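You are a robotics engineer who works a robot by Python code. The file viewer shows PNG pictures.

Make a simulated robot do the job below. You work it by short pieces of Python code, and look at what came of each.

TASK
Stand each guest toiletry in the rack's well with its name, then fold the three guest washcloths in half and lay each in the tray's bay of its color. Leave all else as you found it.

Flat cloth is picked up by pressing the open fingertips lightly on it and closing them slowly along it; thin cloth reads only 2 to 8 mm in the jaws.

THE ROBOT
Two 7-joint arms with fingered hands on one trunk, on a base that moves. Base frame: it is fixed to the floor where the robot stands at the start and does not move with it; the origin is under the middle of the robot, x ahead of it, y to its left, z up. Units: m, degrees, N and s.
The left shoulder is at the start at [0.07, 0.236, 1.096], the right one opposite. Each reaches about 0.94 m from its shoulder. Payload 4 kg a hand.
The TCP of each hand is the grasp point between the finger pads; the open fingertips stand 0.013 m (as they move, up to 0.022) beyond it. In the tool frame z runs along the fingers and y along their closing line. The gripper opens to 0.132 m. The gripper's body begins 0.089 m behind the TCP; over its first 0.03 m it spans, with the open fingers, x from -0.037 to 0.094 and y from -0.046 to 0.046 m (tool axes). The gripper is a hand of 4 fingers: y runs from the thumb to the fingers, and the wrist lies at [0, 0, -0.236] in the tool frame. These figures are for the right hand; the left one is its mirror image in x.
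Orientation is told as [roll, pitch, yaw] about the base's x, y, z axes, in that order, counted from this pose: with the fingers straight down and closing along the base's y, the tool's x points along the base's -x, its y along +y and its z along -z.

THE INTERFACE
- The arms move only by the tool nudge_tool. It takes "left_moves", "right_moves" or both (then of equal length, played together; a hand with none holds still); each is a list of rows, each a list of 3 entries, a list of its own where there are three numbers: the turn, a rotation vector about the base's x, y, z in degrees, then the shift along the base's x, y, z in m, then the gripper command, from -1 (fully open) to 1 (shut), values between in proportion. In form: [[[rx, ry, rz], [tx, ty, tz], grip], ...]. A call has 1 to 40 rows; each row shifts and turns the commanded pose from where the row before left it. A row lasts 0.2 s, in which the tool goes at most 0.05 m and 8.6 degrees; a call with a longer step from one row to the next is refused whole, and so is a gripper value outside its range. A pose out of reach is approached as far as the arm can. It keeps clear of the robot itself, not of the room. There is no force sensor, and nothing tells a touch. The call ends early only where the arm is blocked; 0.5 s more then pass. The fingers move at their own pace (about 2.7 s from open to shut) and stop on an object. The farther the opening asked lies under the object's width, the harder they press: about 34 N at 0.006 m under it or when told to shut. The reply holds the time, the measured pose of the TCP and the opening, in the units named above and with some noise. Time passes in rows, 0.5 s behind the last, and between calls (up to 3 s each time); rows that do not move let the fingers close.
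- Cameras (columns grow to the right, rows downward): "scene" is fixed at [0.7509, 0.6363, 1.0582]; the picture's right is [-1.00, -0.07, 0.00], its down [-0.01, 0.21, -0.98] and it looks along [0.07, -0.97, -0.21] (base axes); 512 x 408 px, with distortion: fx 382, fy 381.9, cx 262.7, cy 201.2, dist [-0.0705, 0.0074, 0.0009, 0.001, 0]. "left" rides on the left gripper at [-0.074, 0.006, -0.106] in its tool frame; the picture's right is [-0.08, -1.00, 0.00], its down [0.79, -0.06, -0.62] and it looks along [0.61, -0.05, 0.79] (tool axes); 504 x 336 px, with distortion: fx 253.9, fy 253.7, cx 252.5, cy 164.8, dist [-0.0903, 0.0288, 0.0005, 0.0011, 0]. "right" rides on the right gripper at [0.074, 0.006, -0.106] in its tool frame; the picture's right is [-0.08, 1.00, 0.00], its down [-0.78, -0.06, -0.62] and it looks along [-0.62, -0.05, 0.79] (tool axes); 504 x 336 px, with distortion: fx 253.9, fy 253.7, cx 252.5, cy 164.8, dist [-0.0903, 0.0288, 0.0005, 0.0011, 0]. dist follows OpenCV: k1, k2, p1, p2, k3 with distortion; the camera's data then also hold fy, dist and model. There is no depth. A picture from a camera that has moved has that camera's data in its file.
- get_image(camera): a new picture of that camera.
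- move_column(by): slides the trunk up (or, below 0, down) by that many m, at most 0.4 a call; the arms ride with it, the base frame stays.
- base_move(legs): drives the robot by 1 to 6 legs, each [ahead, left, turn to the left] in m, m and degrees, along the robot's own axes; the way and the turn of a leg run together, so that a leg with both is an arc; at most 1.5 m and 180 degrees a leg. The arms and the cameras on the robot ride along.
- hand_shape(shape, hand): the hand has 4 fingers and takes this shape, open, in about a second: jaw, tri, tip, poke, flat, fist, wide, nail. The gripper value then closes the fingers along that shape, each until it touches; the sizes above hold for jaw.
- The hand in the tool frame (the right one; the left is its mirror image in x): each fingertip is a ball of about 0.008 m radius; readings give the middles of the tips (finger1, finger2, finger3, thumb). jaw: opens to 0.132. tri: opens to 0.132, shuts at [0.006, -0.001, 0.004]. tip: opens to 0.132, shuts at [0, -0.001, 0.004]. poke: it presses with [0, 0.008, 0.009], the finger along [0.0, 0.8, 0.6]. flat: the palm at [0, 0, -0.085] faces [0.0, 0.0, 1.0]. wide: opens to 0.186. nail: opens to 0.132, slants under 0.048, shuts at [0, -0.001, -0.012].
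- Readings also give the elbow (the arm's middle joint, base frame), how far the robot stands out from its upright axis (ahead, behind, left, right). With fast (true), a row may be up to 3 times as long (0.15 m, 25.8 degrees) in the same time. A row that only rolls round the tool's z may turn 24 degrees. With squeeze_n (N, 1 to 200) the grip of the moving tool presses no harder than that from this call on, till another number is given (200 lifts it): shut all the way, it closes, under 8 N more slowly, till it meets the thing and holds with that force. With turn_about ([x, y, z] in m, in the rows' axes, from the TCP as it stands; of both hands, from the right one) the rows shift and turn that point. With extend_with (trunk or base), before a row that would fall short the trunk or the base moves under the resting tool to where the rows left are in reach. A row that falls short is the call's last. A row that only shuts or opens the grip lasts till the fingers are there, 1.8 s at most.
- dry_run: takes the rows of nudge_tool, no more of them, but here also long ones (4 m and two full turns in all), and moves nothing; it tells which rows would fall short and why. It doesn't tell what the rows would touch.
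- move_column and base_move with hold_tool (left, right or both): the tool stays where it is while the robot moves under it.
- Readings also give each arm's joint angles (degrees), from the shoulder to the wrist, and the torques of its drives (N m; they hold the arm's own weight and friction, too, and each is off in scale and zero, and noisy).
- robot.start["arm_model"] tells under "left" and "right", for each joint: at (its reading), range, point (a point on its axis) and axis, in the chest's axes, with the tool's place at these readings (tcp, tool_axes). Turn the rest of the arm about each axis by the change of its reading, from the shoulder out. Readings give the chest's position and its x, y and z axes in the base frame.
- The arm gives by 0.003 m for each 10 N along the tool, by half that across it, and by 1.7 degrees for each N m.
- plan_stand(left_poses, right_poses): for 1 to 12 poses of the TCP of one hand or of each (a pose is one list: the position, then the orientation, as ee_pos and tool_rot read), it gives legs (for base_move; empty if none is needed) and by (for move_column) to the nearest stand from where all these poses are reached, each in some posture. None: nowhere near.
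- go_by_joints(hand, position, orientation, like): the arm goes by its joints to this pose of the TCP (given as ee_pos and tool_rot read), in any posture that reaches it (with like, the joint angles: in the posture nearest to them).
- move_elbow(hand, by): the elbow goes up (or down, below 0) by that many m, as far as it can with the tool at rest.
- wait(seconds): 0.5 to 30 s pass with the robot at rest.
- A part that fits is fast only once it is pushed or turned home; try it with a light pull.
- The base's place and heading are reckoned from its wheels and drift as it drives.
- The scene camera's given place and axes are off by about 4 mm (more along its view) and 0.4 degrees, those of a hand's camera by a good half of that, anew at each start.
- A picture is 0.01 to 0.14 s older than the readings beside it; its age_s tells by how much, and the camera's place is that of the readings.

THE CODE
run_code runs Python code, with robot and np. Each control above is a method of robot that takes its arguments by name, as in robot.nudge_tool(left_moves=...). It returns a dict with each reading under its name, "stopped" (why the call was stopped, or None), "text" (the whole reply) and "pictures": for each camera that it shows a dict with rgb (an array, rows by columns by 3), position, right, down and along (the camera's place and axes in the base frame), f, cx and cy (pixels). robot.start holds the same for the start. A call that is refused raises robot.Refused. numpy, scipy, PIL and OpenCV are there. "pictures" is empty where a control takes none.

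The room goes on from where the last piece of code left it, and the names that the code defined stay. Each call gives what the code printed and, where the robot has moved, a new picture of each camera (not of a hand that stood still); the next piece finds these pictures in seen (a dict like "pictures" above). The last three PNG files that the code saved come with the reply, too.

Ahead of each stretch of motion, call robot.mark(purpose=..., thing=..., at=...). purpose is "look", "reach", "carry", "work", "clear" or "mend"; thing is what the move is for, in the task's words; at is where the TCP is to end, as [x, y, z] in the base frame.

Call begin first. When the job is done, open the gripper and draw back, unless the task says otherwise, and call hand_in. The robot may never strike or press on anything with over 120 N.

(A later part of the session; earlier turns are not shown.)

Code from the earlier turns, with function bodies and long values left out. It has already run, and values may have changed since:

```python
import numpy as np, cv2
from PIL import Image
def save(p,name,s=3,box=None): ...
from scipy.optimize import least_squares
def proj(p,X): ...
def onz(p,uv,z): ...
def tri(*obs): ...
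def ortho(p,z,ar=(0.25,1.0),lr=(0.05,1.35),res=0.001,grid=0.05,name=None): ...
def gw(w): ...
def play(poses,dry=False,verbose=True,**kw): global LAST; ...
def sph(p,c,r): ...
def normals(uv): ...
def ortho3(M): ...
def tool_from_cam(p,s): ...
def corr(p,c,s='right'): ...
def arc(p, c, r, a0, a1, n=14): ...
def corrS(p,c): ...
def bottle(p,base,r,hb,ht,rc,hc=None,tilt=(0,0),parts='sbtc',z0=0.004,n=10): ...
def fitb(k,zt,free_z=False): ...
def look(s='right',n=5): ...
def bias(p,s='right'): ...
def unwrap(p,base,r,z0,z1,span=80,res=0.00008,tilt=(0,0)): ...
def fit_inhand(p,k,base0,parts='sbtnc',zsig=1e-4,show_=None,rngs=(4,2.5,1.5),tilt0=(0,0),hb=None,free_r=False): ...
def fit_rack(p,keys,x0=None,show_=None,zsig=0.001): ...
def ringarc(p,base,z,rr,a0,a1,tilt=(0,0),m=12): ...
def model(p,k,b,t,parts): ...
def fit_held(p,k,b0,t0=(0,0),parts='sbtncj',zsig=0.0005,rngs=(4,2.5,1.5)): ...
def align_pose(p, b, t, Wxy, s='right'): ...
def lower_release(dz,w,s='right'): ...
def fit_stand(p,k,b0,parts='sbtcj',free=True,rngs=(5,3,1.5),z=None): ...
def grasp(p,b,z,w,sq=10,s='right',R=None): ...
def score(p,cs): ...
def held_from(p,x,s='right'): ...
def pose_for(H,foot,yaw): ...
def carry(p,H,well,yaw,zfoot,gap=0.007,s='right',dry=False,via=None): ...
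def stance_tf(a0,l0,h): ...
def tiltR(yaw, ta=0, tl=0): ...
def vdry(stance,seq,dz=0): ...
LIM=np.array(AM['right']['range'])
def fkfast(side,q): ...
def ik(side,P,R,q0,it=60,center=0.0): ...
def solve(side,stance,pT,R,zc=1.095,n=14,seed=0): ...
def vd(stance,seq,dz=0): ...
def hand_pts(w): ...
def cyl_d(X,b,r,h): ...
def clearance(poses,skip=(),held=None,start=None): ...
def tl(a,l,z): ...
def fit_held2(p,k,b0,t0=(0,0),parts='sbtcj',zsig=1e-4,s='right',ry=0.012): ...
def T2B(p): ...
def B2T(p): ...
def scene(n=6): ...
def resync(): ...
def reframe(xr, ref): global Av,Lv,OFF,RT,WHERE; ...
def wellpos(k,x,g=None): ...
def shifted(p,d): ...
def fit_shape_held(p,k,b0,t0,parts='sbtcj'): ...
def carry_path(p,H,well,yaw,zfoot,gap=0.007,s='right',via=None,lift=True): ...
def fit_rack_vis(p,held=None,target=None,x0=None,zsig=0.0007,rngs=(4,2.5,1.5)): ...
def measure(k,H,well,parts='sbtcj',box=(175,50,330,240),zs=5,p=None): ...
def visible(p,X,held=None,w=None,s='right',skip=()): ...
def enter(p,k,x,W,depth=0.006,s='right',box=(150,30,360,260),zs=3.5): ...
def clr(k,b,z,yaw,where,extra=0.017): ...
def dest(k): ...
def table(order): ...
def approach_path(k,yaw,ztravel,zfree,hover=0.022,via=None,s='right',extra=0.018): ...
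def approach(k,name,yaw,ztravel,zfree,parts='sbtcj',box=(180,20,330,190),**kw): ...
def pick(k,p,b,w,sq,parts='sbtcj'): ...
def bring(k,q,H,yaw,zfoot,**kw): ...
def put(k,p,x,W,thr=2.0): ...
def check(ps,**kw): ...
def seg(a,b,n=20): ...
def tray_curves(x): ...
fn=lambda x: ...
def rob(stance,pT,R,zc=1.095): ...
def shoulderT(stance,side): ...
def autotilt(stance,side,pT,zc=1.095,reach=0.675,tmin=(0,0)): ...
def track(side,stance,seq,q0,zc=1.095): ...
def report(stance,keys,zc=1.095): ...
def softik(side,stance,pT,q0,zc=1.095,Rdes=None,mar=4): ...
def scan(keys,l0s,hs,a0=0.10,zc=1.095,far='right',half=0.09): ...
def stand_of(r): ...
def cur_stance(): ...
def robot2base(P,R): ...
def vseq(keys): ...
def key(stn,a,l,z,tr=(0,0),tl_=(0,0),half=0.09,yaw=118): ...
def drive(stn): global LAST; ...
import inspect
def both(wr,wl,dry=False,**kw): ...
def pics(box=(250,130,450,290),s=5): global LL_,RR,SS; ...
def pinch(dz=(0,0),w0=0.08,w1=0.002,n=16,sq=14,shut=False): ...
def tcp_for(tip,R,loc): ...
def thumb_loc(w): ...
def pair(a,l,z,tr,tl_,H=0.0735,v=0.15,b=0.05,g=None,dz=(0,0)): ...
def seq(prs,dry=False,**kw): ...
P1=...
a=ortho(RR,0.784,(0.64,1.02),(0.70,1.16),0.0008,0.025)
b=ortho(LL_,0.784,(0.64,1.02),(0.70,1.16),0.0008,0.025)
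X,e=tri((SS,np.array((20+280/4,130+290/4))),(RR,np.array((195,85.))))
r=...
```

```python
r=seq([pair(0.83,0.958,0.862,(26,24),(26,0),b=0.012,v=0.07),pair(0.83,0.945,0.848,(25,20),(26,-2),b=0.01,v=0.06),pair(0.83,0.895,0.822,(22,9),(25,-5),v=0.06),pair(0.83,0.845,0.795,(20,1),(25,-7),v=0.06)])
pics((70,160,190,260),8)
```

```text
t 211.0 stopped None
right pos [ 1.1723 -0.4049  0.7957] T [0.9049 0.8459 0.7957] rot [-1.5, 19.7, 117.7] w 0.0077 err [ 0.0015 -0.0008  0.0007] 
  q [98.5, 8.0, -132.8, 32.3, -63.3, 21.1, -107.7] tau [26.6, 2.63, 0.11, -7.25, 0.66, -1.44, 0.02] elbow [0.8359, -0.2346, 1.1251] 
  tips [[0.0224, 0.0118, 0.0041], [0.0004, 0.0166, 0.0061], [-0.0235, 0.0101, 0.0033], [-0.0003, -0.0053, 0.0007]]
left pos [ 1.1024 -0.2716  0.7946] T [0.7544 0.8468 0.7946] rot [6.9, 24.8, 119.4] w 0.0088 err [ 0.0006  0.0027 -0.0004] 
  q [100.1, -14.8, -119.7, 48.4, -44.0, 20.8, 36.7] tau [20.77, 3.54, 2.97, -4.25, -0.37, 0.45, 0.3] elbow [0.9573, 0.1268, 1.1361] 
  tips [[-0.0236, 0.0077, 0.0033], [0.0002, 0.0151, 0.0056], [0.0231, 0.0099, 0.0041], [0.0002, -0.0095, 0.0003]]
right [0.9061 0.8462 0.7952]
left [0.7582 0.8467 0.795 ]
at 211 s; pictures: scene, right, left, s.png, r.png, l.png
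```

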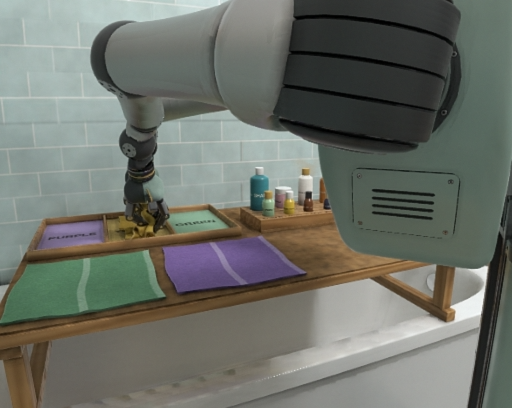

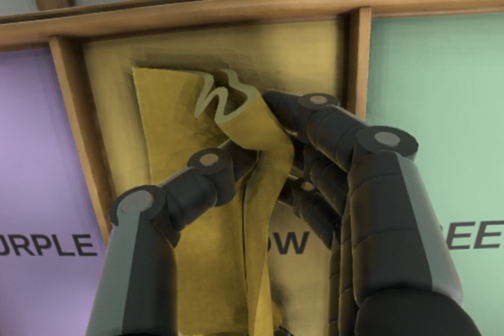

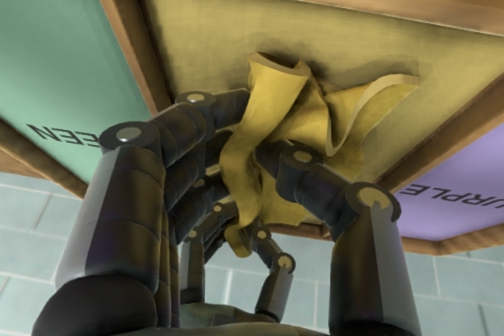

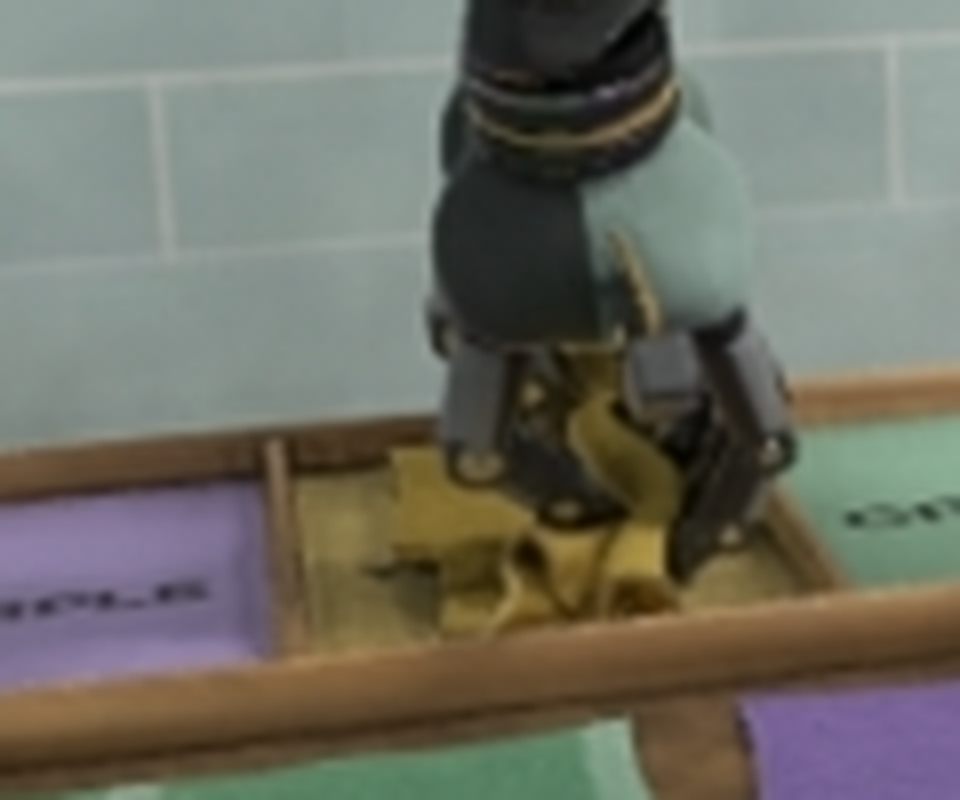

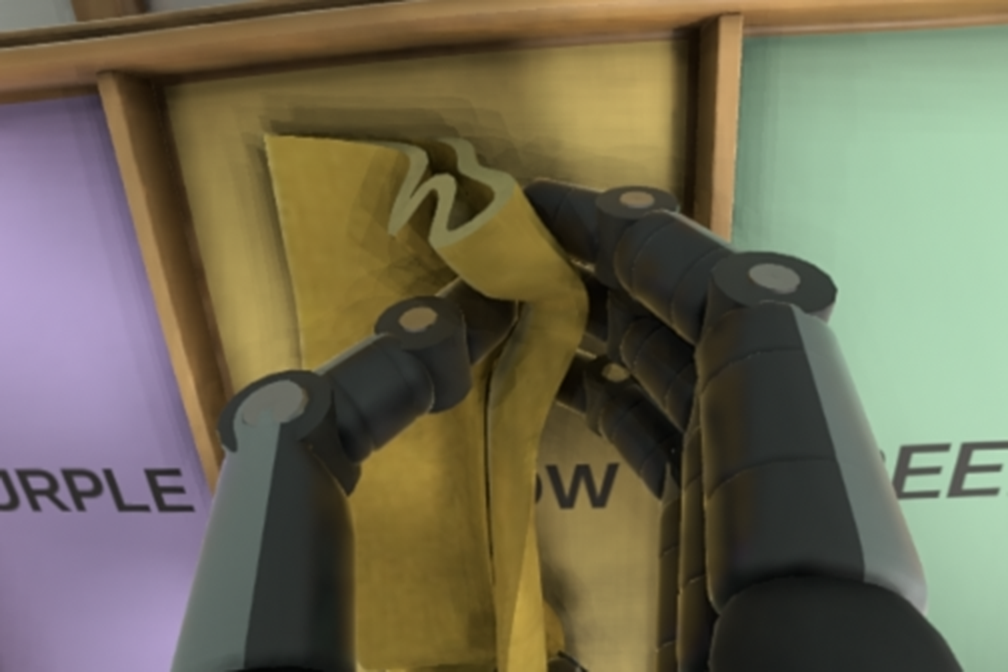

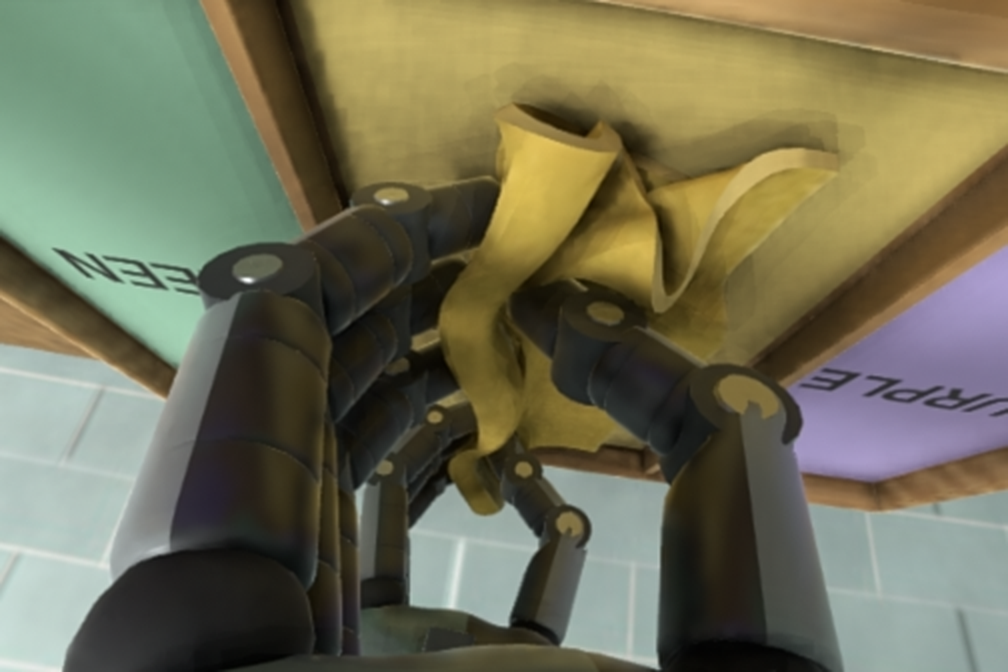

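```python
robot.mark(purpose='clear',thing='yellow washcloth',at=[float(x) for x in tl(0.90,0.835,0.797)])
ps={'right':[],'left':[]}
for k in range(1,6):
    w=0.008+(0.04-0.008)*k/5
    wr,wl=pair(0.83,0.845-0.010*k/5,0.795+0.002*k/5,(20,1),(25,-7))
    ps['right'].append([wr['p'],wr['R'],gw(w)]);ps['left'].append([wl['p'],wl['R'],gw(w)])
r=play(ps)
pics((70,160,190,260),8)
```

```text
t 213.0 stopped None
right pos [ 1.163  -0.4097  0.7954] T [0.9048 0.8355 0.7954] rot [-1.3, 19.8, 117.6] w 0.039 err [ 0.001  -0.0009 -0.0016] 
  q [100.1, 11.2, -130.9, 37.9, -63.4, 17.9, -106.7] tau [26.4, 0.65, 2.36, -5.08, 0.33, -0.36, 0.05] elbow [0.8264, -0.2497, 1.1347] 
  tips [[0.0228, 0.0275, 0.0047], [-0.0001, 0.0275, 0.0046], [-0.023, 0.028, 0.0053], [-0.0002, -0.029, 0.0042]]
left pos [ 1.0929 -0.2745  0.7967] T [0.7525 0.837  0.7967] rot [7.2, 24.7, 119.5] w 0.0398 err [-0.0001  0.0045 -0.0003] 
  q [100.5, -14.8, -118.7, 50.2, -44.5, 19.7, 37.7] tau [22.64, 3.08, 4.09, -5.08, 0.8, -0.37, 0.25] elbow [0.9573, 0.1266, 1.1408] 
  tips [[-0.0227, 0.0278, 0.0051], [-0.0004, 0.0281, 0.0045], [0.0225, 0.0279, 0.0048], [-0.0002, -0.0286, 0.004]]
right [0.906  0.8355 0.7964]
left [0.7549 0.8369 0.7961]
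at 213 s; pictures: scene, right, left, s.png, r.png, l.png
```

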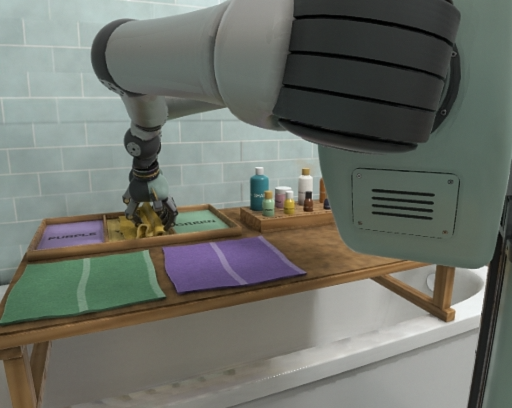

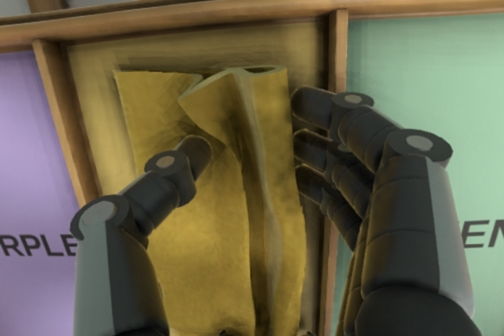

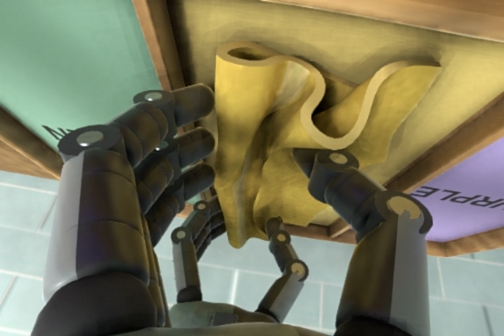

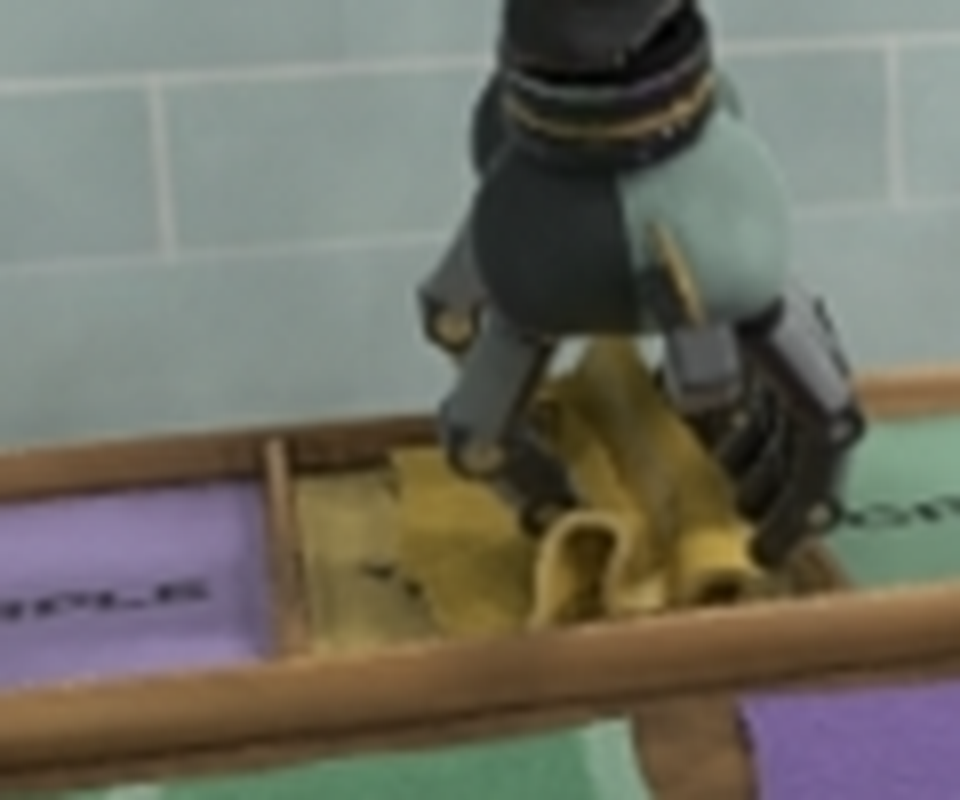

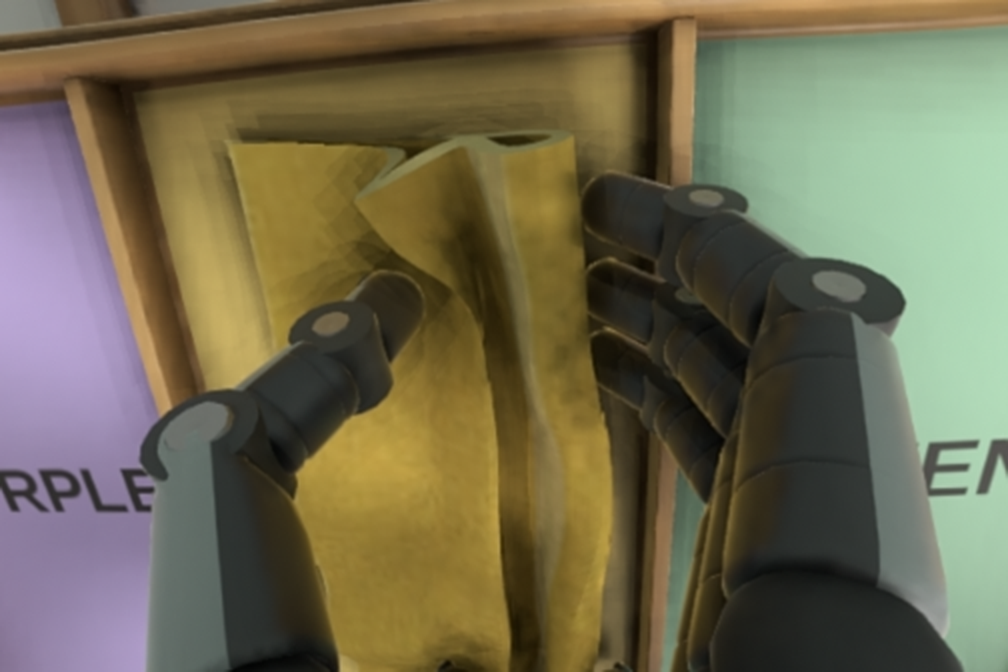

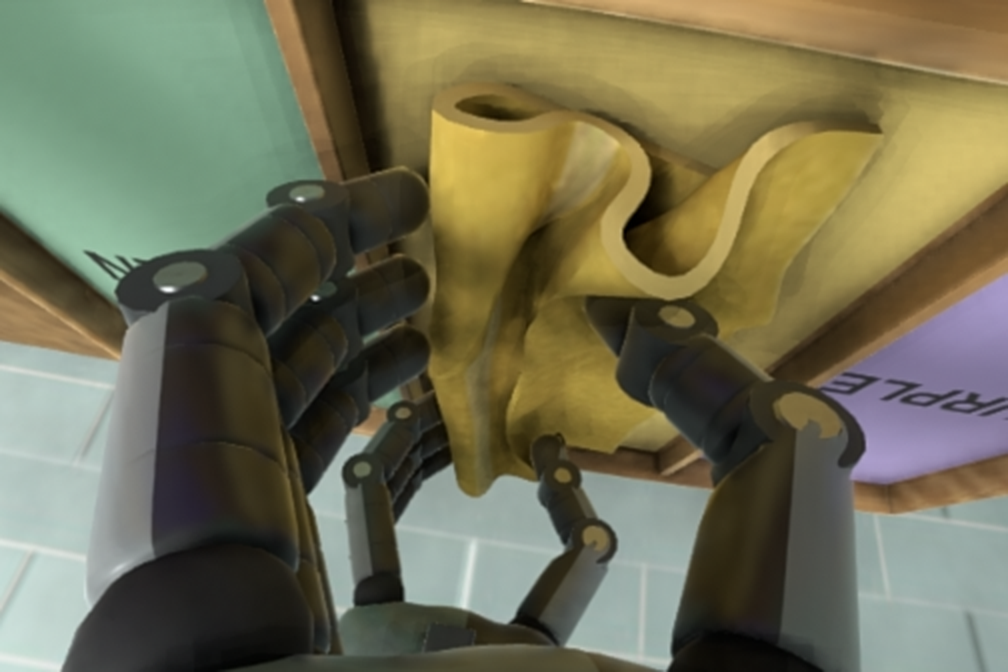

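```python
a=ortho(RR,0.775,(0.67,1.0),(0.76,0.98),0.0004,0.025); b=ortho(LL_,0.775,(0.67,1.0),(0.76,0.98),0.0004,0.025)
Image.fromarray(np.hstack([a,b])).save('o.png')
save(LL_,'l.png',4,(200,20,460,200)); save(RR,'r.png',4,(90,40,350,220))
```

```text
at 213 s; pictures: o.png, l.png, r.png
```

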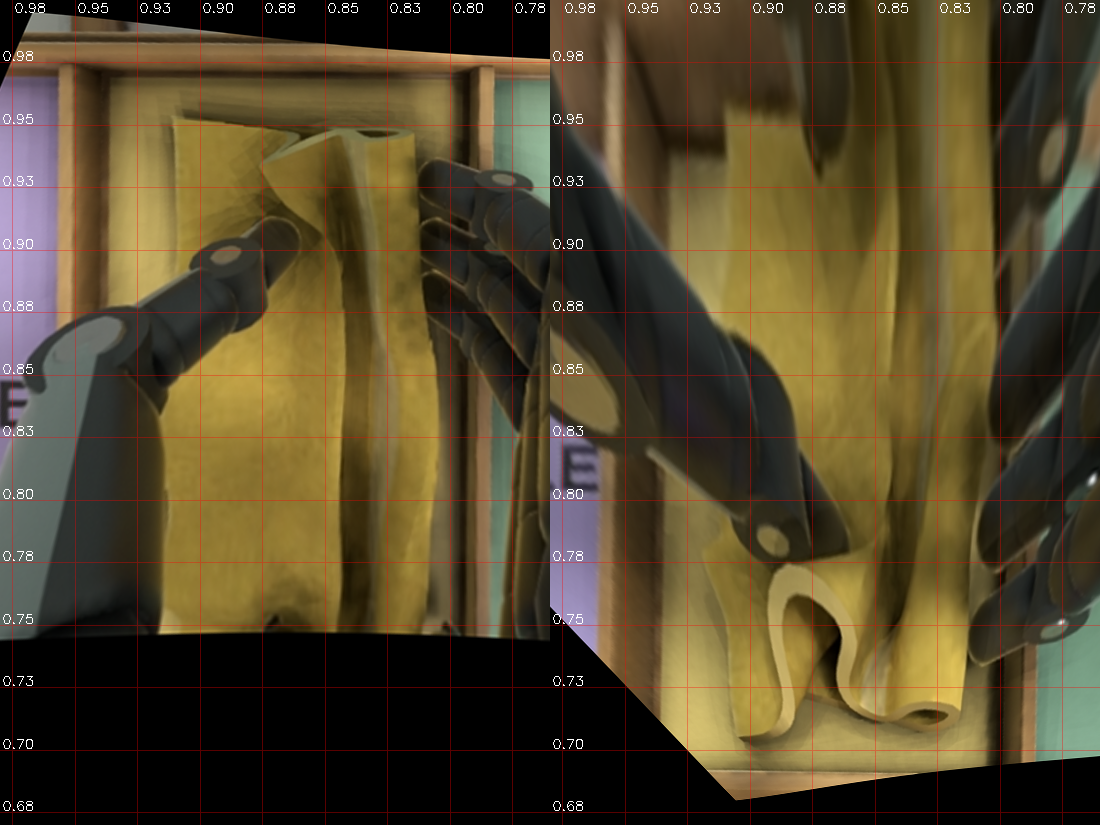

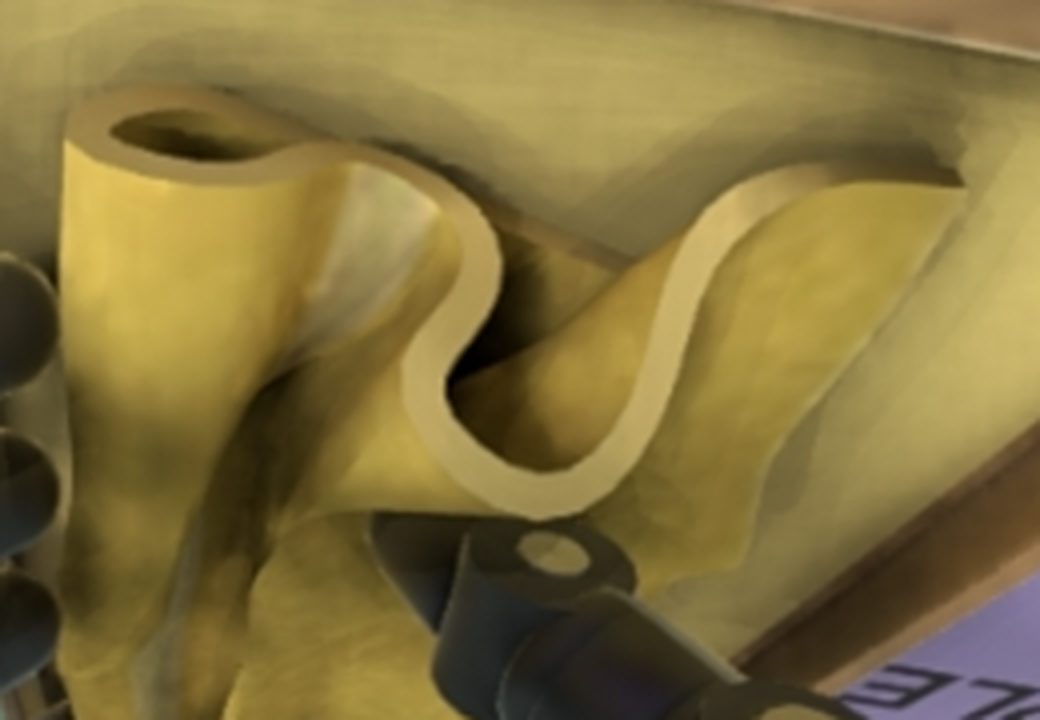

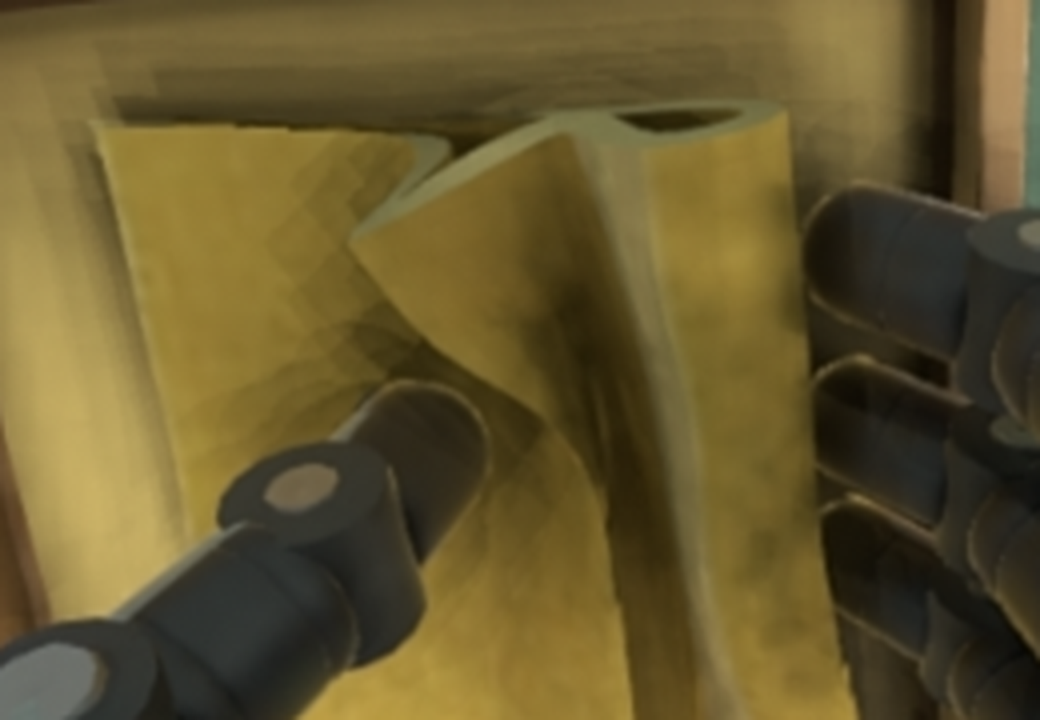

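```python
robot.mark(purpose='mend',thing='yellow washcloth',at=[float(x) for x in tl(0.905,0.866,0.79)])
g=gw(0.04)
P=[pair(0.83,0.835,0.822,(21,0),(25,-7),b=0.012,v=0.07,g=g),pair(0.83,0.866,0.832,(24,-4),(25,-8),v=0.07,g=g)]
r=seq(P+[pair(0.83,0.868,0.788,(24,-7),(25,-9)),pair(0.83,0.862,0.788,(24,-4),(25,-6))],dry=True)
```

```text
7 rows: every row is in reach
left fingertips at the last pose, as now bent (base frame): [[1.082, -0.26, 0.777], [1.092, -0.278, 0.787], [1.102, -0.297, 0.797], [1.143, -0.252, 0.782]]
right fingertips at the last pose, as now bent (base frame): [[1.173, -0.429, 0.794], [1.163, -0.411, 0.784], [1.153, -0.392, 0.775], [1.213, -0.384, 0.782]]
at 213 s; pictures: scene
```

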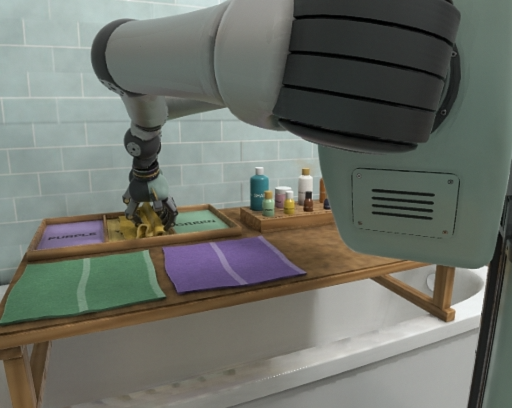

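```python
r=seq(P)
def pics2(ar=(0.67,1.0),lr=(0.76,0.98),box=(70,180,190,260),s=8,z=0.775):
    global RR,LL_,SS
    RR=look('right',5);LL_=look('left',5);SS=scene(3)
    for sd,p in(('right',RR),('left',LL_)): print(sd,B2T(tool_from_cam(p,sd)[0]))
    a=ortho(RR,z,ar,lr,0.0004,0.025); b=ortho(LL_,z,ar,lr,0.0004,0.025)
    Image.fromarray(np.hstack([a,b])).save('o.png'); save(SS,'s.png',s,box)
    save(np.hstack([RR['rgb'][:260,60:440],LL_['rgb'][:260,100:480]]),'h.png',2)
pics2()
```

```text
t 216.9 stopped None
right pos [ 1.1928 -0.3958  0.8308] T [0.9065 0.8683 0.8308] rot [4.0, 23.9, 118.6] w 0.039 err [ 0.0034 -0.0016 -0.0012] 
  q [83.7, 6.1, -35.5, 15.0, -60.4, -70.7, -164.4] tau [26.64, 0.97, 0.62, 6.48, 0.63, -0.11, 0.05] elbow [0.8397, -0.2274, 1.081] 
  tips [[0.0228, 0.0275, 0.0047], [-0.0001, 0.0275, 0.0046], [-0.023, 0.028, 0.0053], [0.0, -0.0299, 0.0039]]
left pos [ 1.1198 -0.2627  0.8342] T [0.7547 0.8663 0.8342] rot [7.9, 24.8, 119.8] w 0.0399 err [-0.0006  0.0017  0.0022] 
  q [103.6, -12.5, -118.9, 49.1, -45.1, 24.5, 36.0] tau [22.9, 2.98, 3.78, -5.94, 0.72, -0.48, 0.32] elbow [0.965, 0.138, 1.1617] 
  tips [[-0.0227, 0.0278, 0.0051], [-0.0004, 0.0281, 0.0045], [0.0225, 0.0279, 0.0048], [0.0007, -0.0302, 0.0042]]
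right [0.9078 0.8676 0.8305]
left [0.7563 0.8659 0.8324]
at 217 s; pictures: scene, right, left, o.png, s.png, h.png
```

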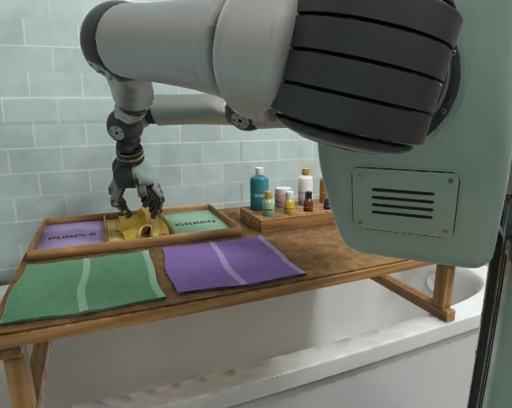

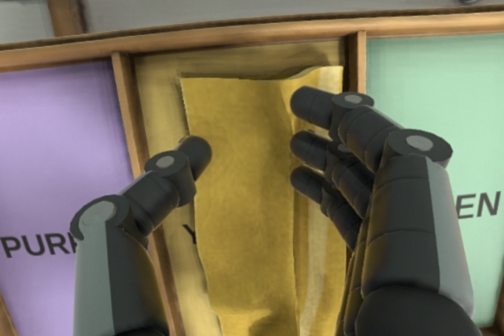

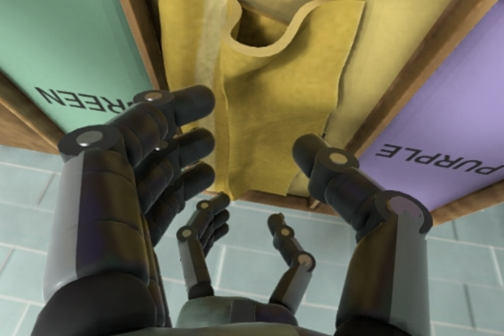

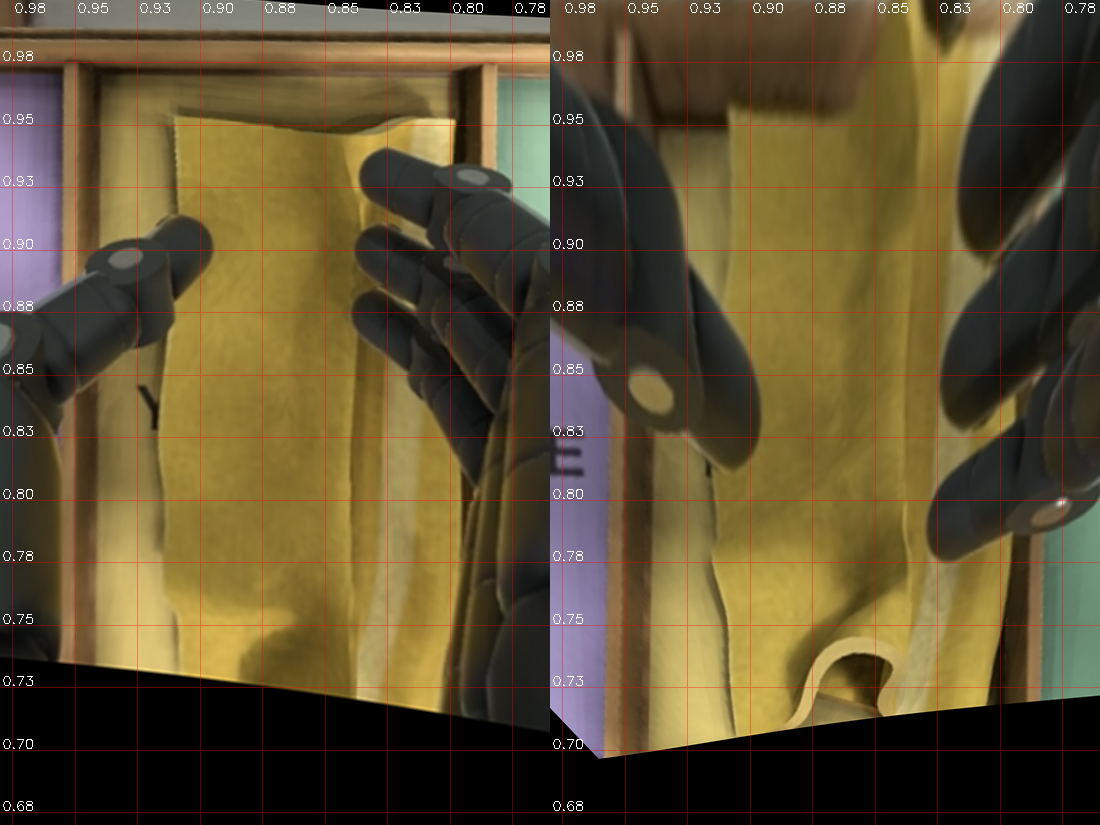

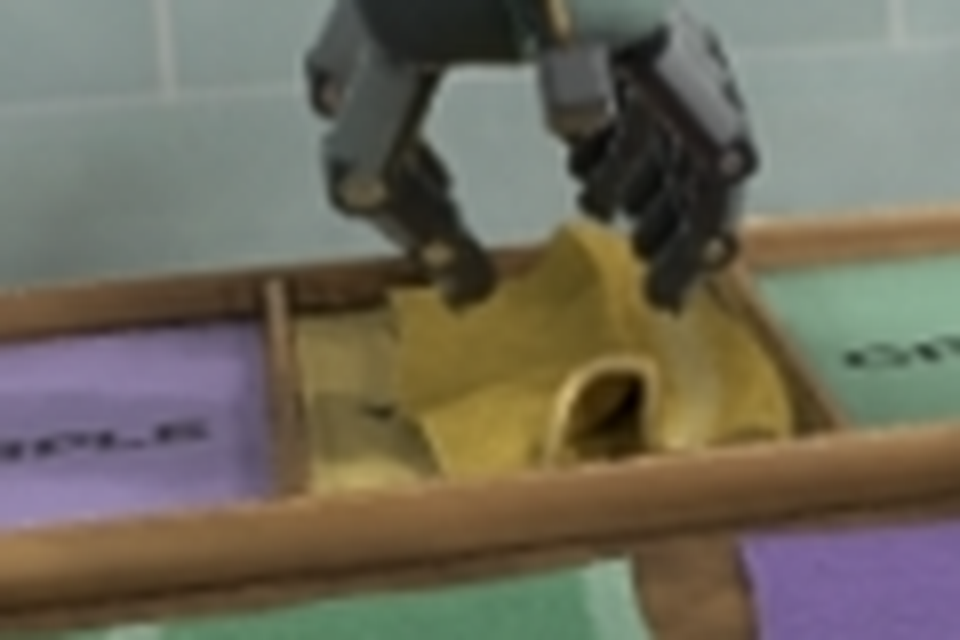

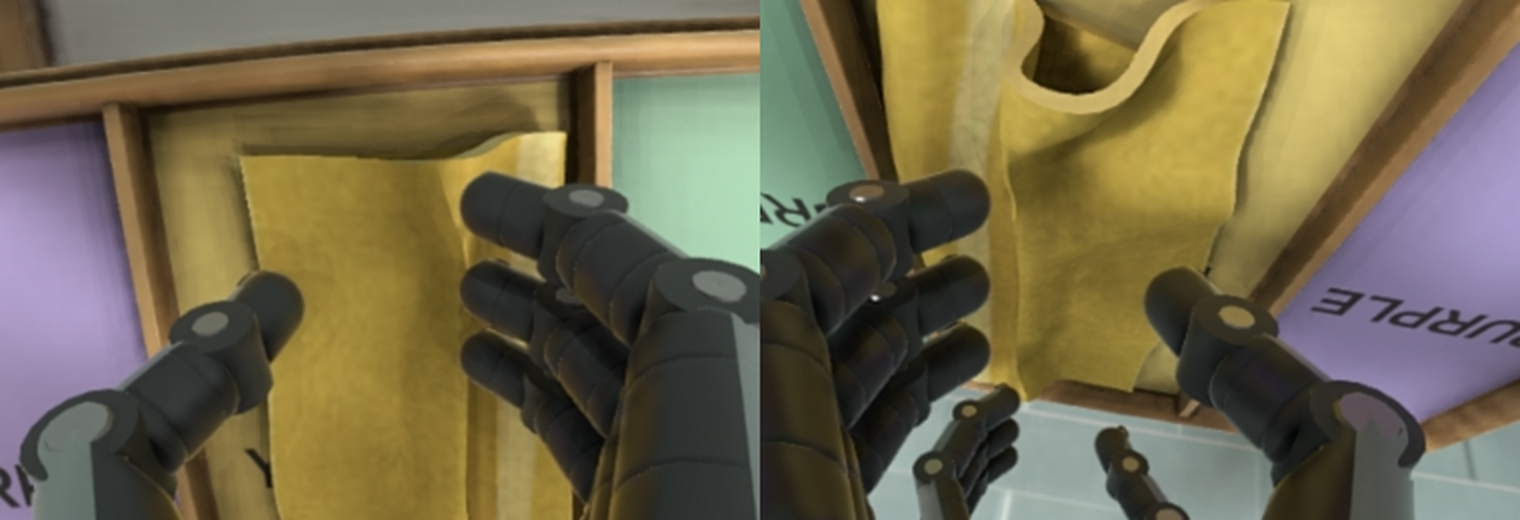

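```python
print(LIM)
def tips_T(P,R,w):
    loc=np.array([[0.023,w/2+0.008,0.005],[0,w/2+0.008,0.005],[-0.023,w/2+0.008,0.005],[0,-w/2-0.010,0.0038]])
    return np.array([B2T(P+R@x) for x in loc])
def pose2(a,lt,lf,zt,zf,ta):
    # thumb centre at (a,lt,zt), lowest finger centre at l=lf,z=zf ; returns P,R,w
    def f(x):
        T=tips_T(tl(*x[:3]),tiltR(118,ta,x[3]),x[4]); F=T[np.argmin(T[:3,2])]
        return np.r_[T[3]-[a,lt,zt],F[1]-lf,F[2]-zf]*1000
    x=least_squares(f,[a,(lt+lf)/2,zt,-5,lt-lf-0.018],x_scale=[.01,.01,.01,5,.01]).x
    return tl(*x[:3]),tiltR(118,ta,x[3]),x[4],x[3]
for a_,ta in((0.885,22),(0.758,25)):
    for lt,lf in((0.887,0.827),(0.906,0.812)):
        P,R,w,t=pose2(a_,lt,lf,0.781,0.781,ta); print(B2T(P),t,w,tips_T(P,R,w).round(3).tolist())
```

```text
[[ -66.  170.]
 [ -23.  147.]
 [-147.  147.]
 [   2.  144.]
 [ -84.   84.]
 [-115.  115.]
 [-172.  172.]]
[0.8826 0.8571 0.7894] -9.934086324375828 0.04189792417047142 [[0.905, 0.828, 0.798], [0.884, 0.828, 0.79], [0.862, 0.827, 0.781], [0.885, 0.887, 0.781]]
[0.8826 0.8587 0.7894] -6.371875005492799 0.07593406314088093 [[0.905, 0.813, 0.798], [0.884, 0.812, 0.79], [0.862, 0.812, 0.781], [0.885, 0.906, 0.781]]
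[0.7552 0.8572 0.7899] -11.259884662460138 0.04188572578459891 [[0.777, 0.829, 0.8], [0.756, 0.828, 0.791], [0.735, 0.827, 0.781], [0.758, 0.887, 0.781]]
[0.7552 0.8588 0.7899] -7.2336804211512415 0.07592619237549393 [[0.777, 0.813, 0.8], [0.756, 0.813, 0.791], [0.735, 0.812, 0.781], [0.758, 0.906, 0.781]]
at 217 s; pictures: none, as the robot has not moved
```

```python
def wp2(a,lt,lf,zt,zf,ta,**k):
    P,R,w,t=pose2(a,lt,lf,zt,zf,ta); return dict(p=P,R=R,g=gw(w),**k)
wr=[wp2(0.882,0.887,0.826,0.80,0.80,22,v=0.06,b=0.008),wp2(0.882,0.887,0.826,0.779,0.779,22,v=0.03)]
wl=[wp2(0.757,0.887,0.826,0.80,0.80,25,v=0.06,b=0.008),wp2(0.757,0.887,0.826,0.779,0.779,25,v=0.03)]
r=both(wr+[wp2(0.882,0.906,0.812,0.779,0.779,22)],wl+[wp2(0.757,0.906,0.812,0.779,0.779,25)],dry=True)
if 'every row is in reach' in r['text']:
    r=both(wr,wl); pics2()
```

```text
8 rows: every row is in reach
left fingertips at the last pose, as now bent (base frame): [[1.078, -0.26, 0.778], [1.088, -0.278, 0.787], [1.098, -0.296, 0.797], [1.139, -0.252, 0.782]]
right fingertips at the last pose, as now bent (base frame): [[1.159, -0.409, 0.793], [1.148, -0.391, 0.785], [1.138, -0.372, 0.776], [1.2, -0.364, 0.78]]
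t 218.7 stopped None
right pos [ 1.1732 -0.3775  0.7894] T [0.8811 0.8596 0.7894] rot [9.3, 22.0, 119.5] w 0.0429 err [0.0034 0.0001 0.002 ] 
  q [79.4, 4.6, -33.5, 16.1, -59.6, -76.4, -164.1] tau [22.9, 1.8, 0.35, 5.28, 0.29, -0.14, -0.03] elbow [0.8378, -0.2201, 1.0564] 
  tips [[0.0232, 0.0287, 0.0048], [0.0001, 0.0296, 0.0053], [-0.0224, 0.0291, 0.0047], [0.0001, -0.0309, 0.0039]]
left pos [ 1.111  -0.2637  0.7884] T [0.7515 0.8581 0.7884] rot [11.1, 24.6, 120.6] w 0.0433 err [-0.0001  0.0031  0.0005] 
  q [98.4, -12.3, -119.0, 47.8, -42.2, 23.4, 34.9] tau [20.55, 2.59, 2.78, -4.92, 0.41, -0.07, 0.28] elbow [0.971, 0.1372, 1.1296] 
  tips [[-0.0234, 0.0304, 0.0056], [0.0, 0.0295, 0.0049], [0.0232, 0.0289, 0.0051], [0.0003, -0.0307, 0.0039]]
right [0.8821 0.8592 0.7894]
left [0.7538 0.8584 0.7883]
at 219 s; pictures: scene, right, left, o.png, s.png, h.png
```

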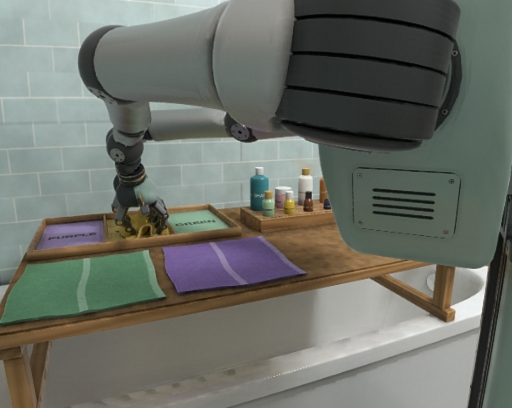

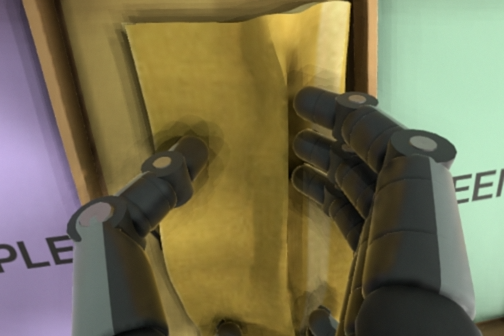

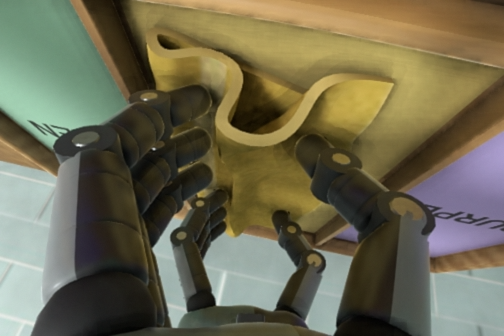

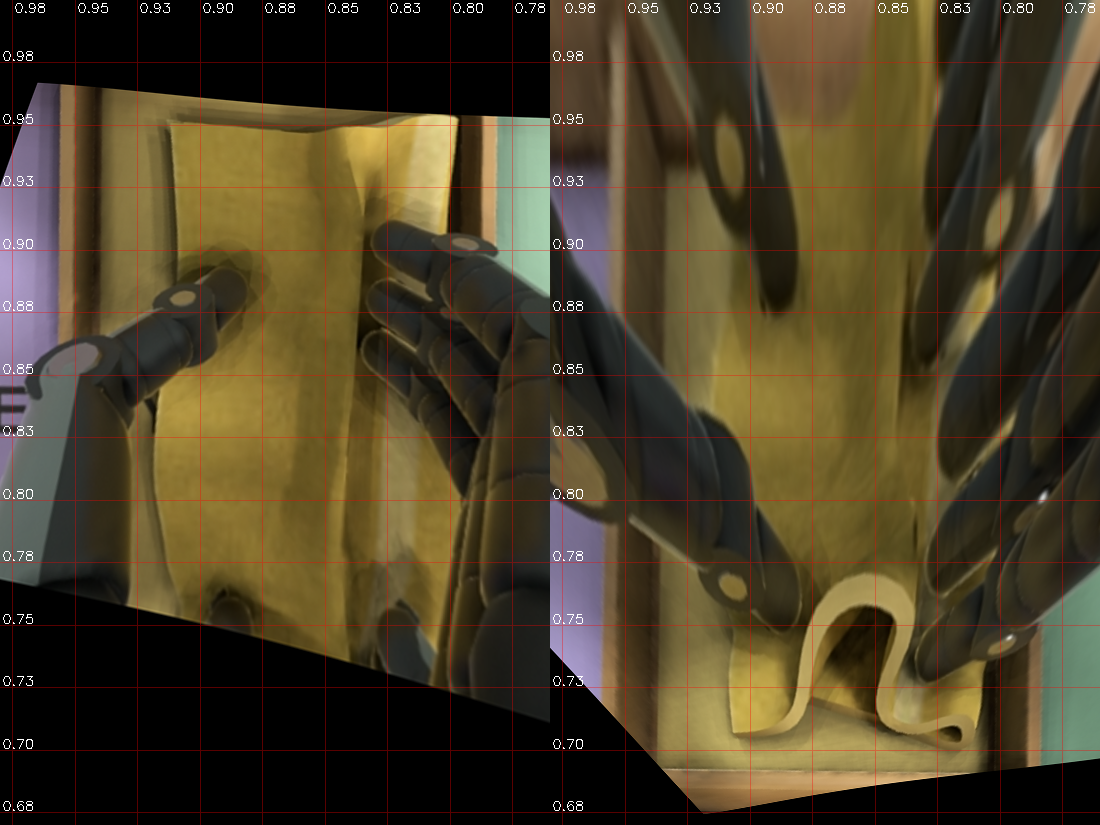

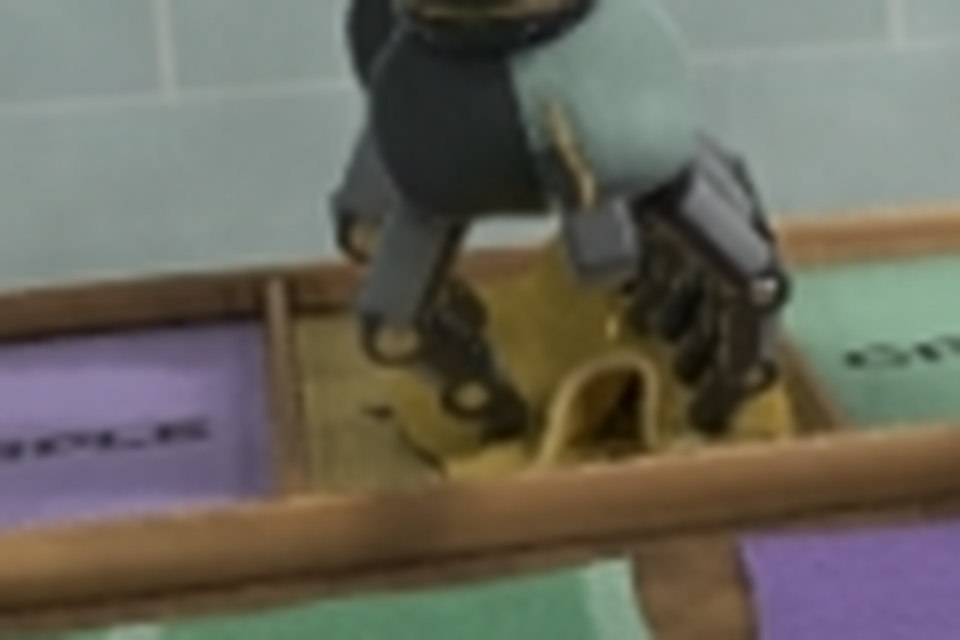

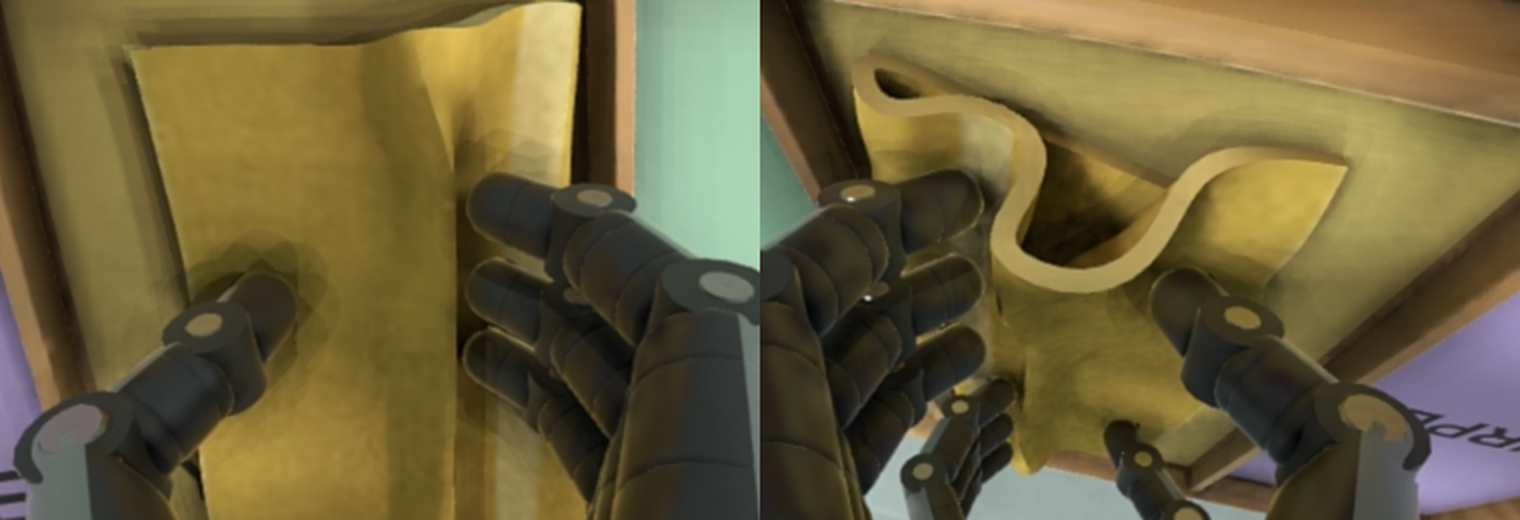

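```python
ps={'right':[],'left':[]}
N=8
for k in range(1,N+1):
    t=k/N
    for s,(a_,lt,lf,ta) in (('right',(0.882,0.887+0.018*t,0.826-0.013*t,22)),('left',(0.757,0.887+0.022*t,0.826-0.017*t,25))):
        P,R,w,_=pose2(a_,lt,lf,0.7785,0.7785,ta); ps[s].append([P,R,gw(w)])
r=play(ps); pics2()
```

```text
t 220.8 stopped None
right pos [ 1.1741 -0.3771  0.7882] T [0.8812 0.8606 0.7882] rot [6.4, 22.1, 118.7] w 0.0772 err [ 0.0024 -0.0005  0.0013] 
  q [77.7, 6.7, -33.3, 21.0, -65.1, -74.6, -158.4] tau [23.52, 1.46, 0.95, 5.43, 0.38, 0.06, 0.0] elbow [0.8321, -0.2319, 1.0466] 
  tips [[0.0229, 0.0451, 0.0053], [0.0002, 0.0438, 0.0045], [-0.0227, 0.0468, 0.0044], [-0.0002, -0.0501, 0.0033]]
left pos [ 1.1133 -0.2631  0.7881] T [0.752  0.8604 0.7881] rot [7.1, 24.9, 119.5] w 0.0818 err [0.0004 0.0027 0.0007] 
  q [99.3, -13.4, -119.8, 48.8, -43.6, 20.5, 35.6] tau [21.74, 1.28, 4.36, -4.03, 0.82, -0.05, 0.34] elbow [0.9652, 0.133, 1.1342] 
  tips [[-0.0228, 0.0542, 0.005], [-0.0001, 0.0486, 0.0044], [0.0235, 0.0482, 0.005], [0.0, -0.0498, 0.0041]]
right [0.8811 0.859  0.7889]
left [0.7536 0.8599 0.7891]
at 221 s; pictures: scene, right, left, o.png, s.png, h.png
```

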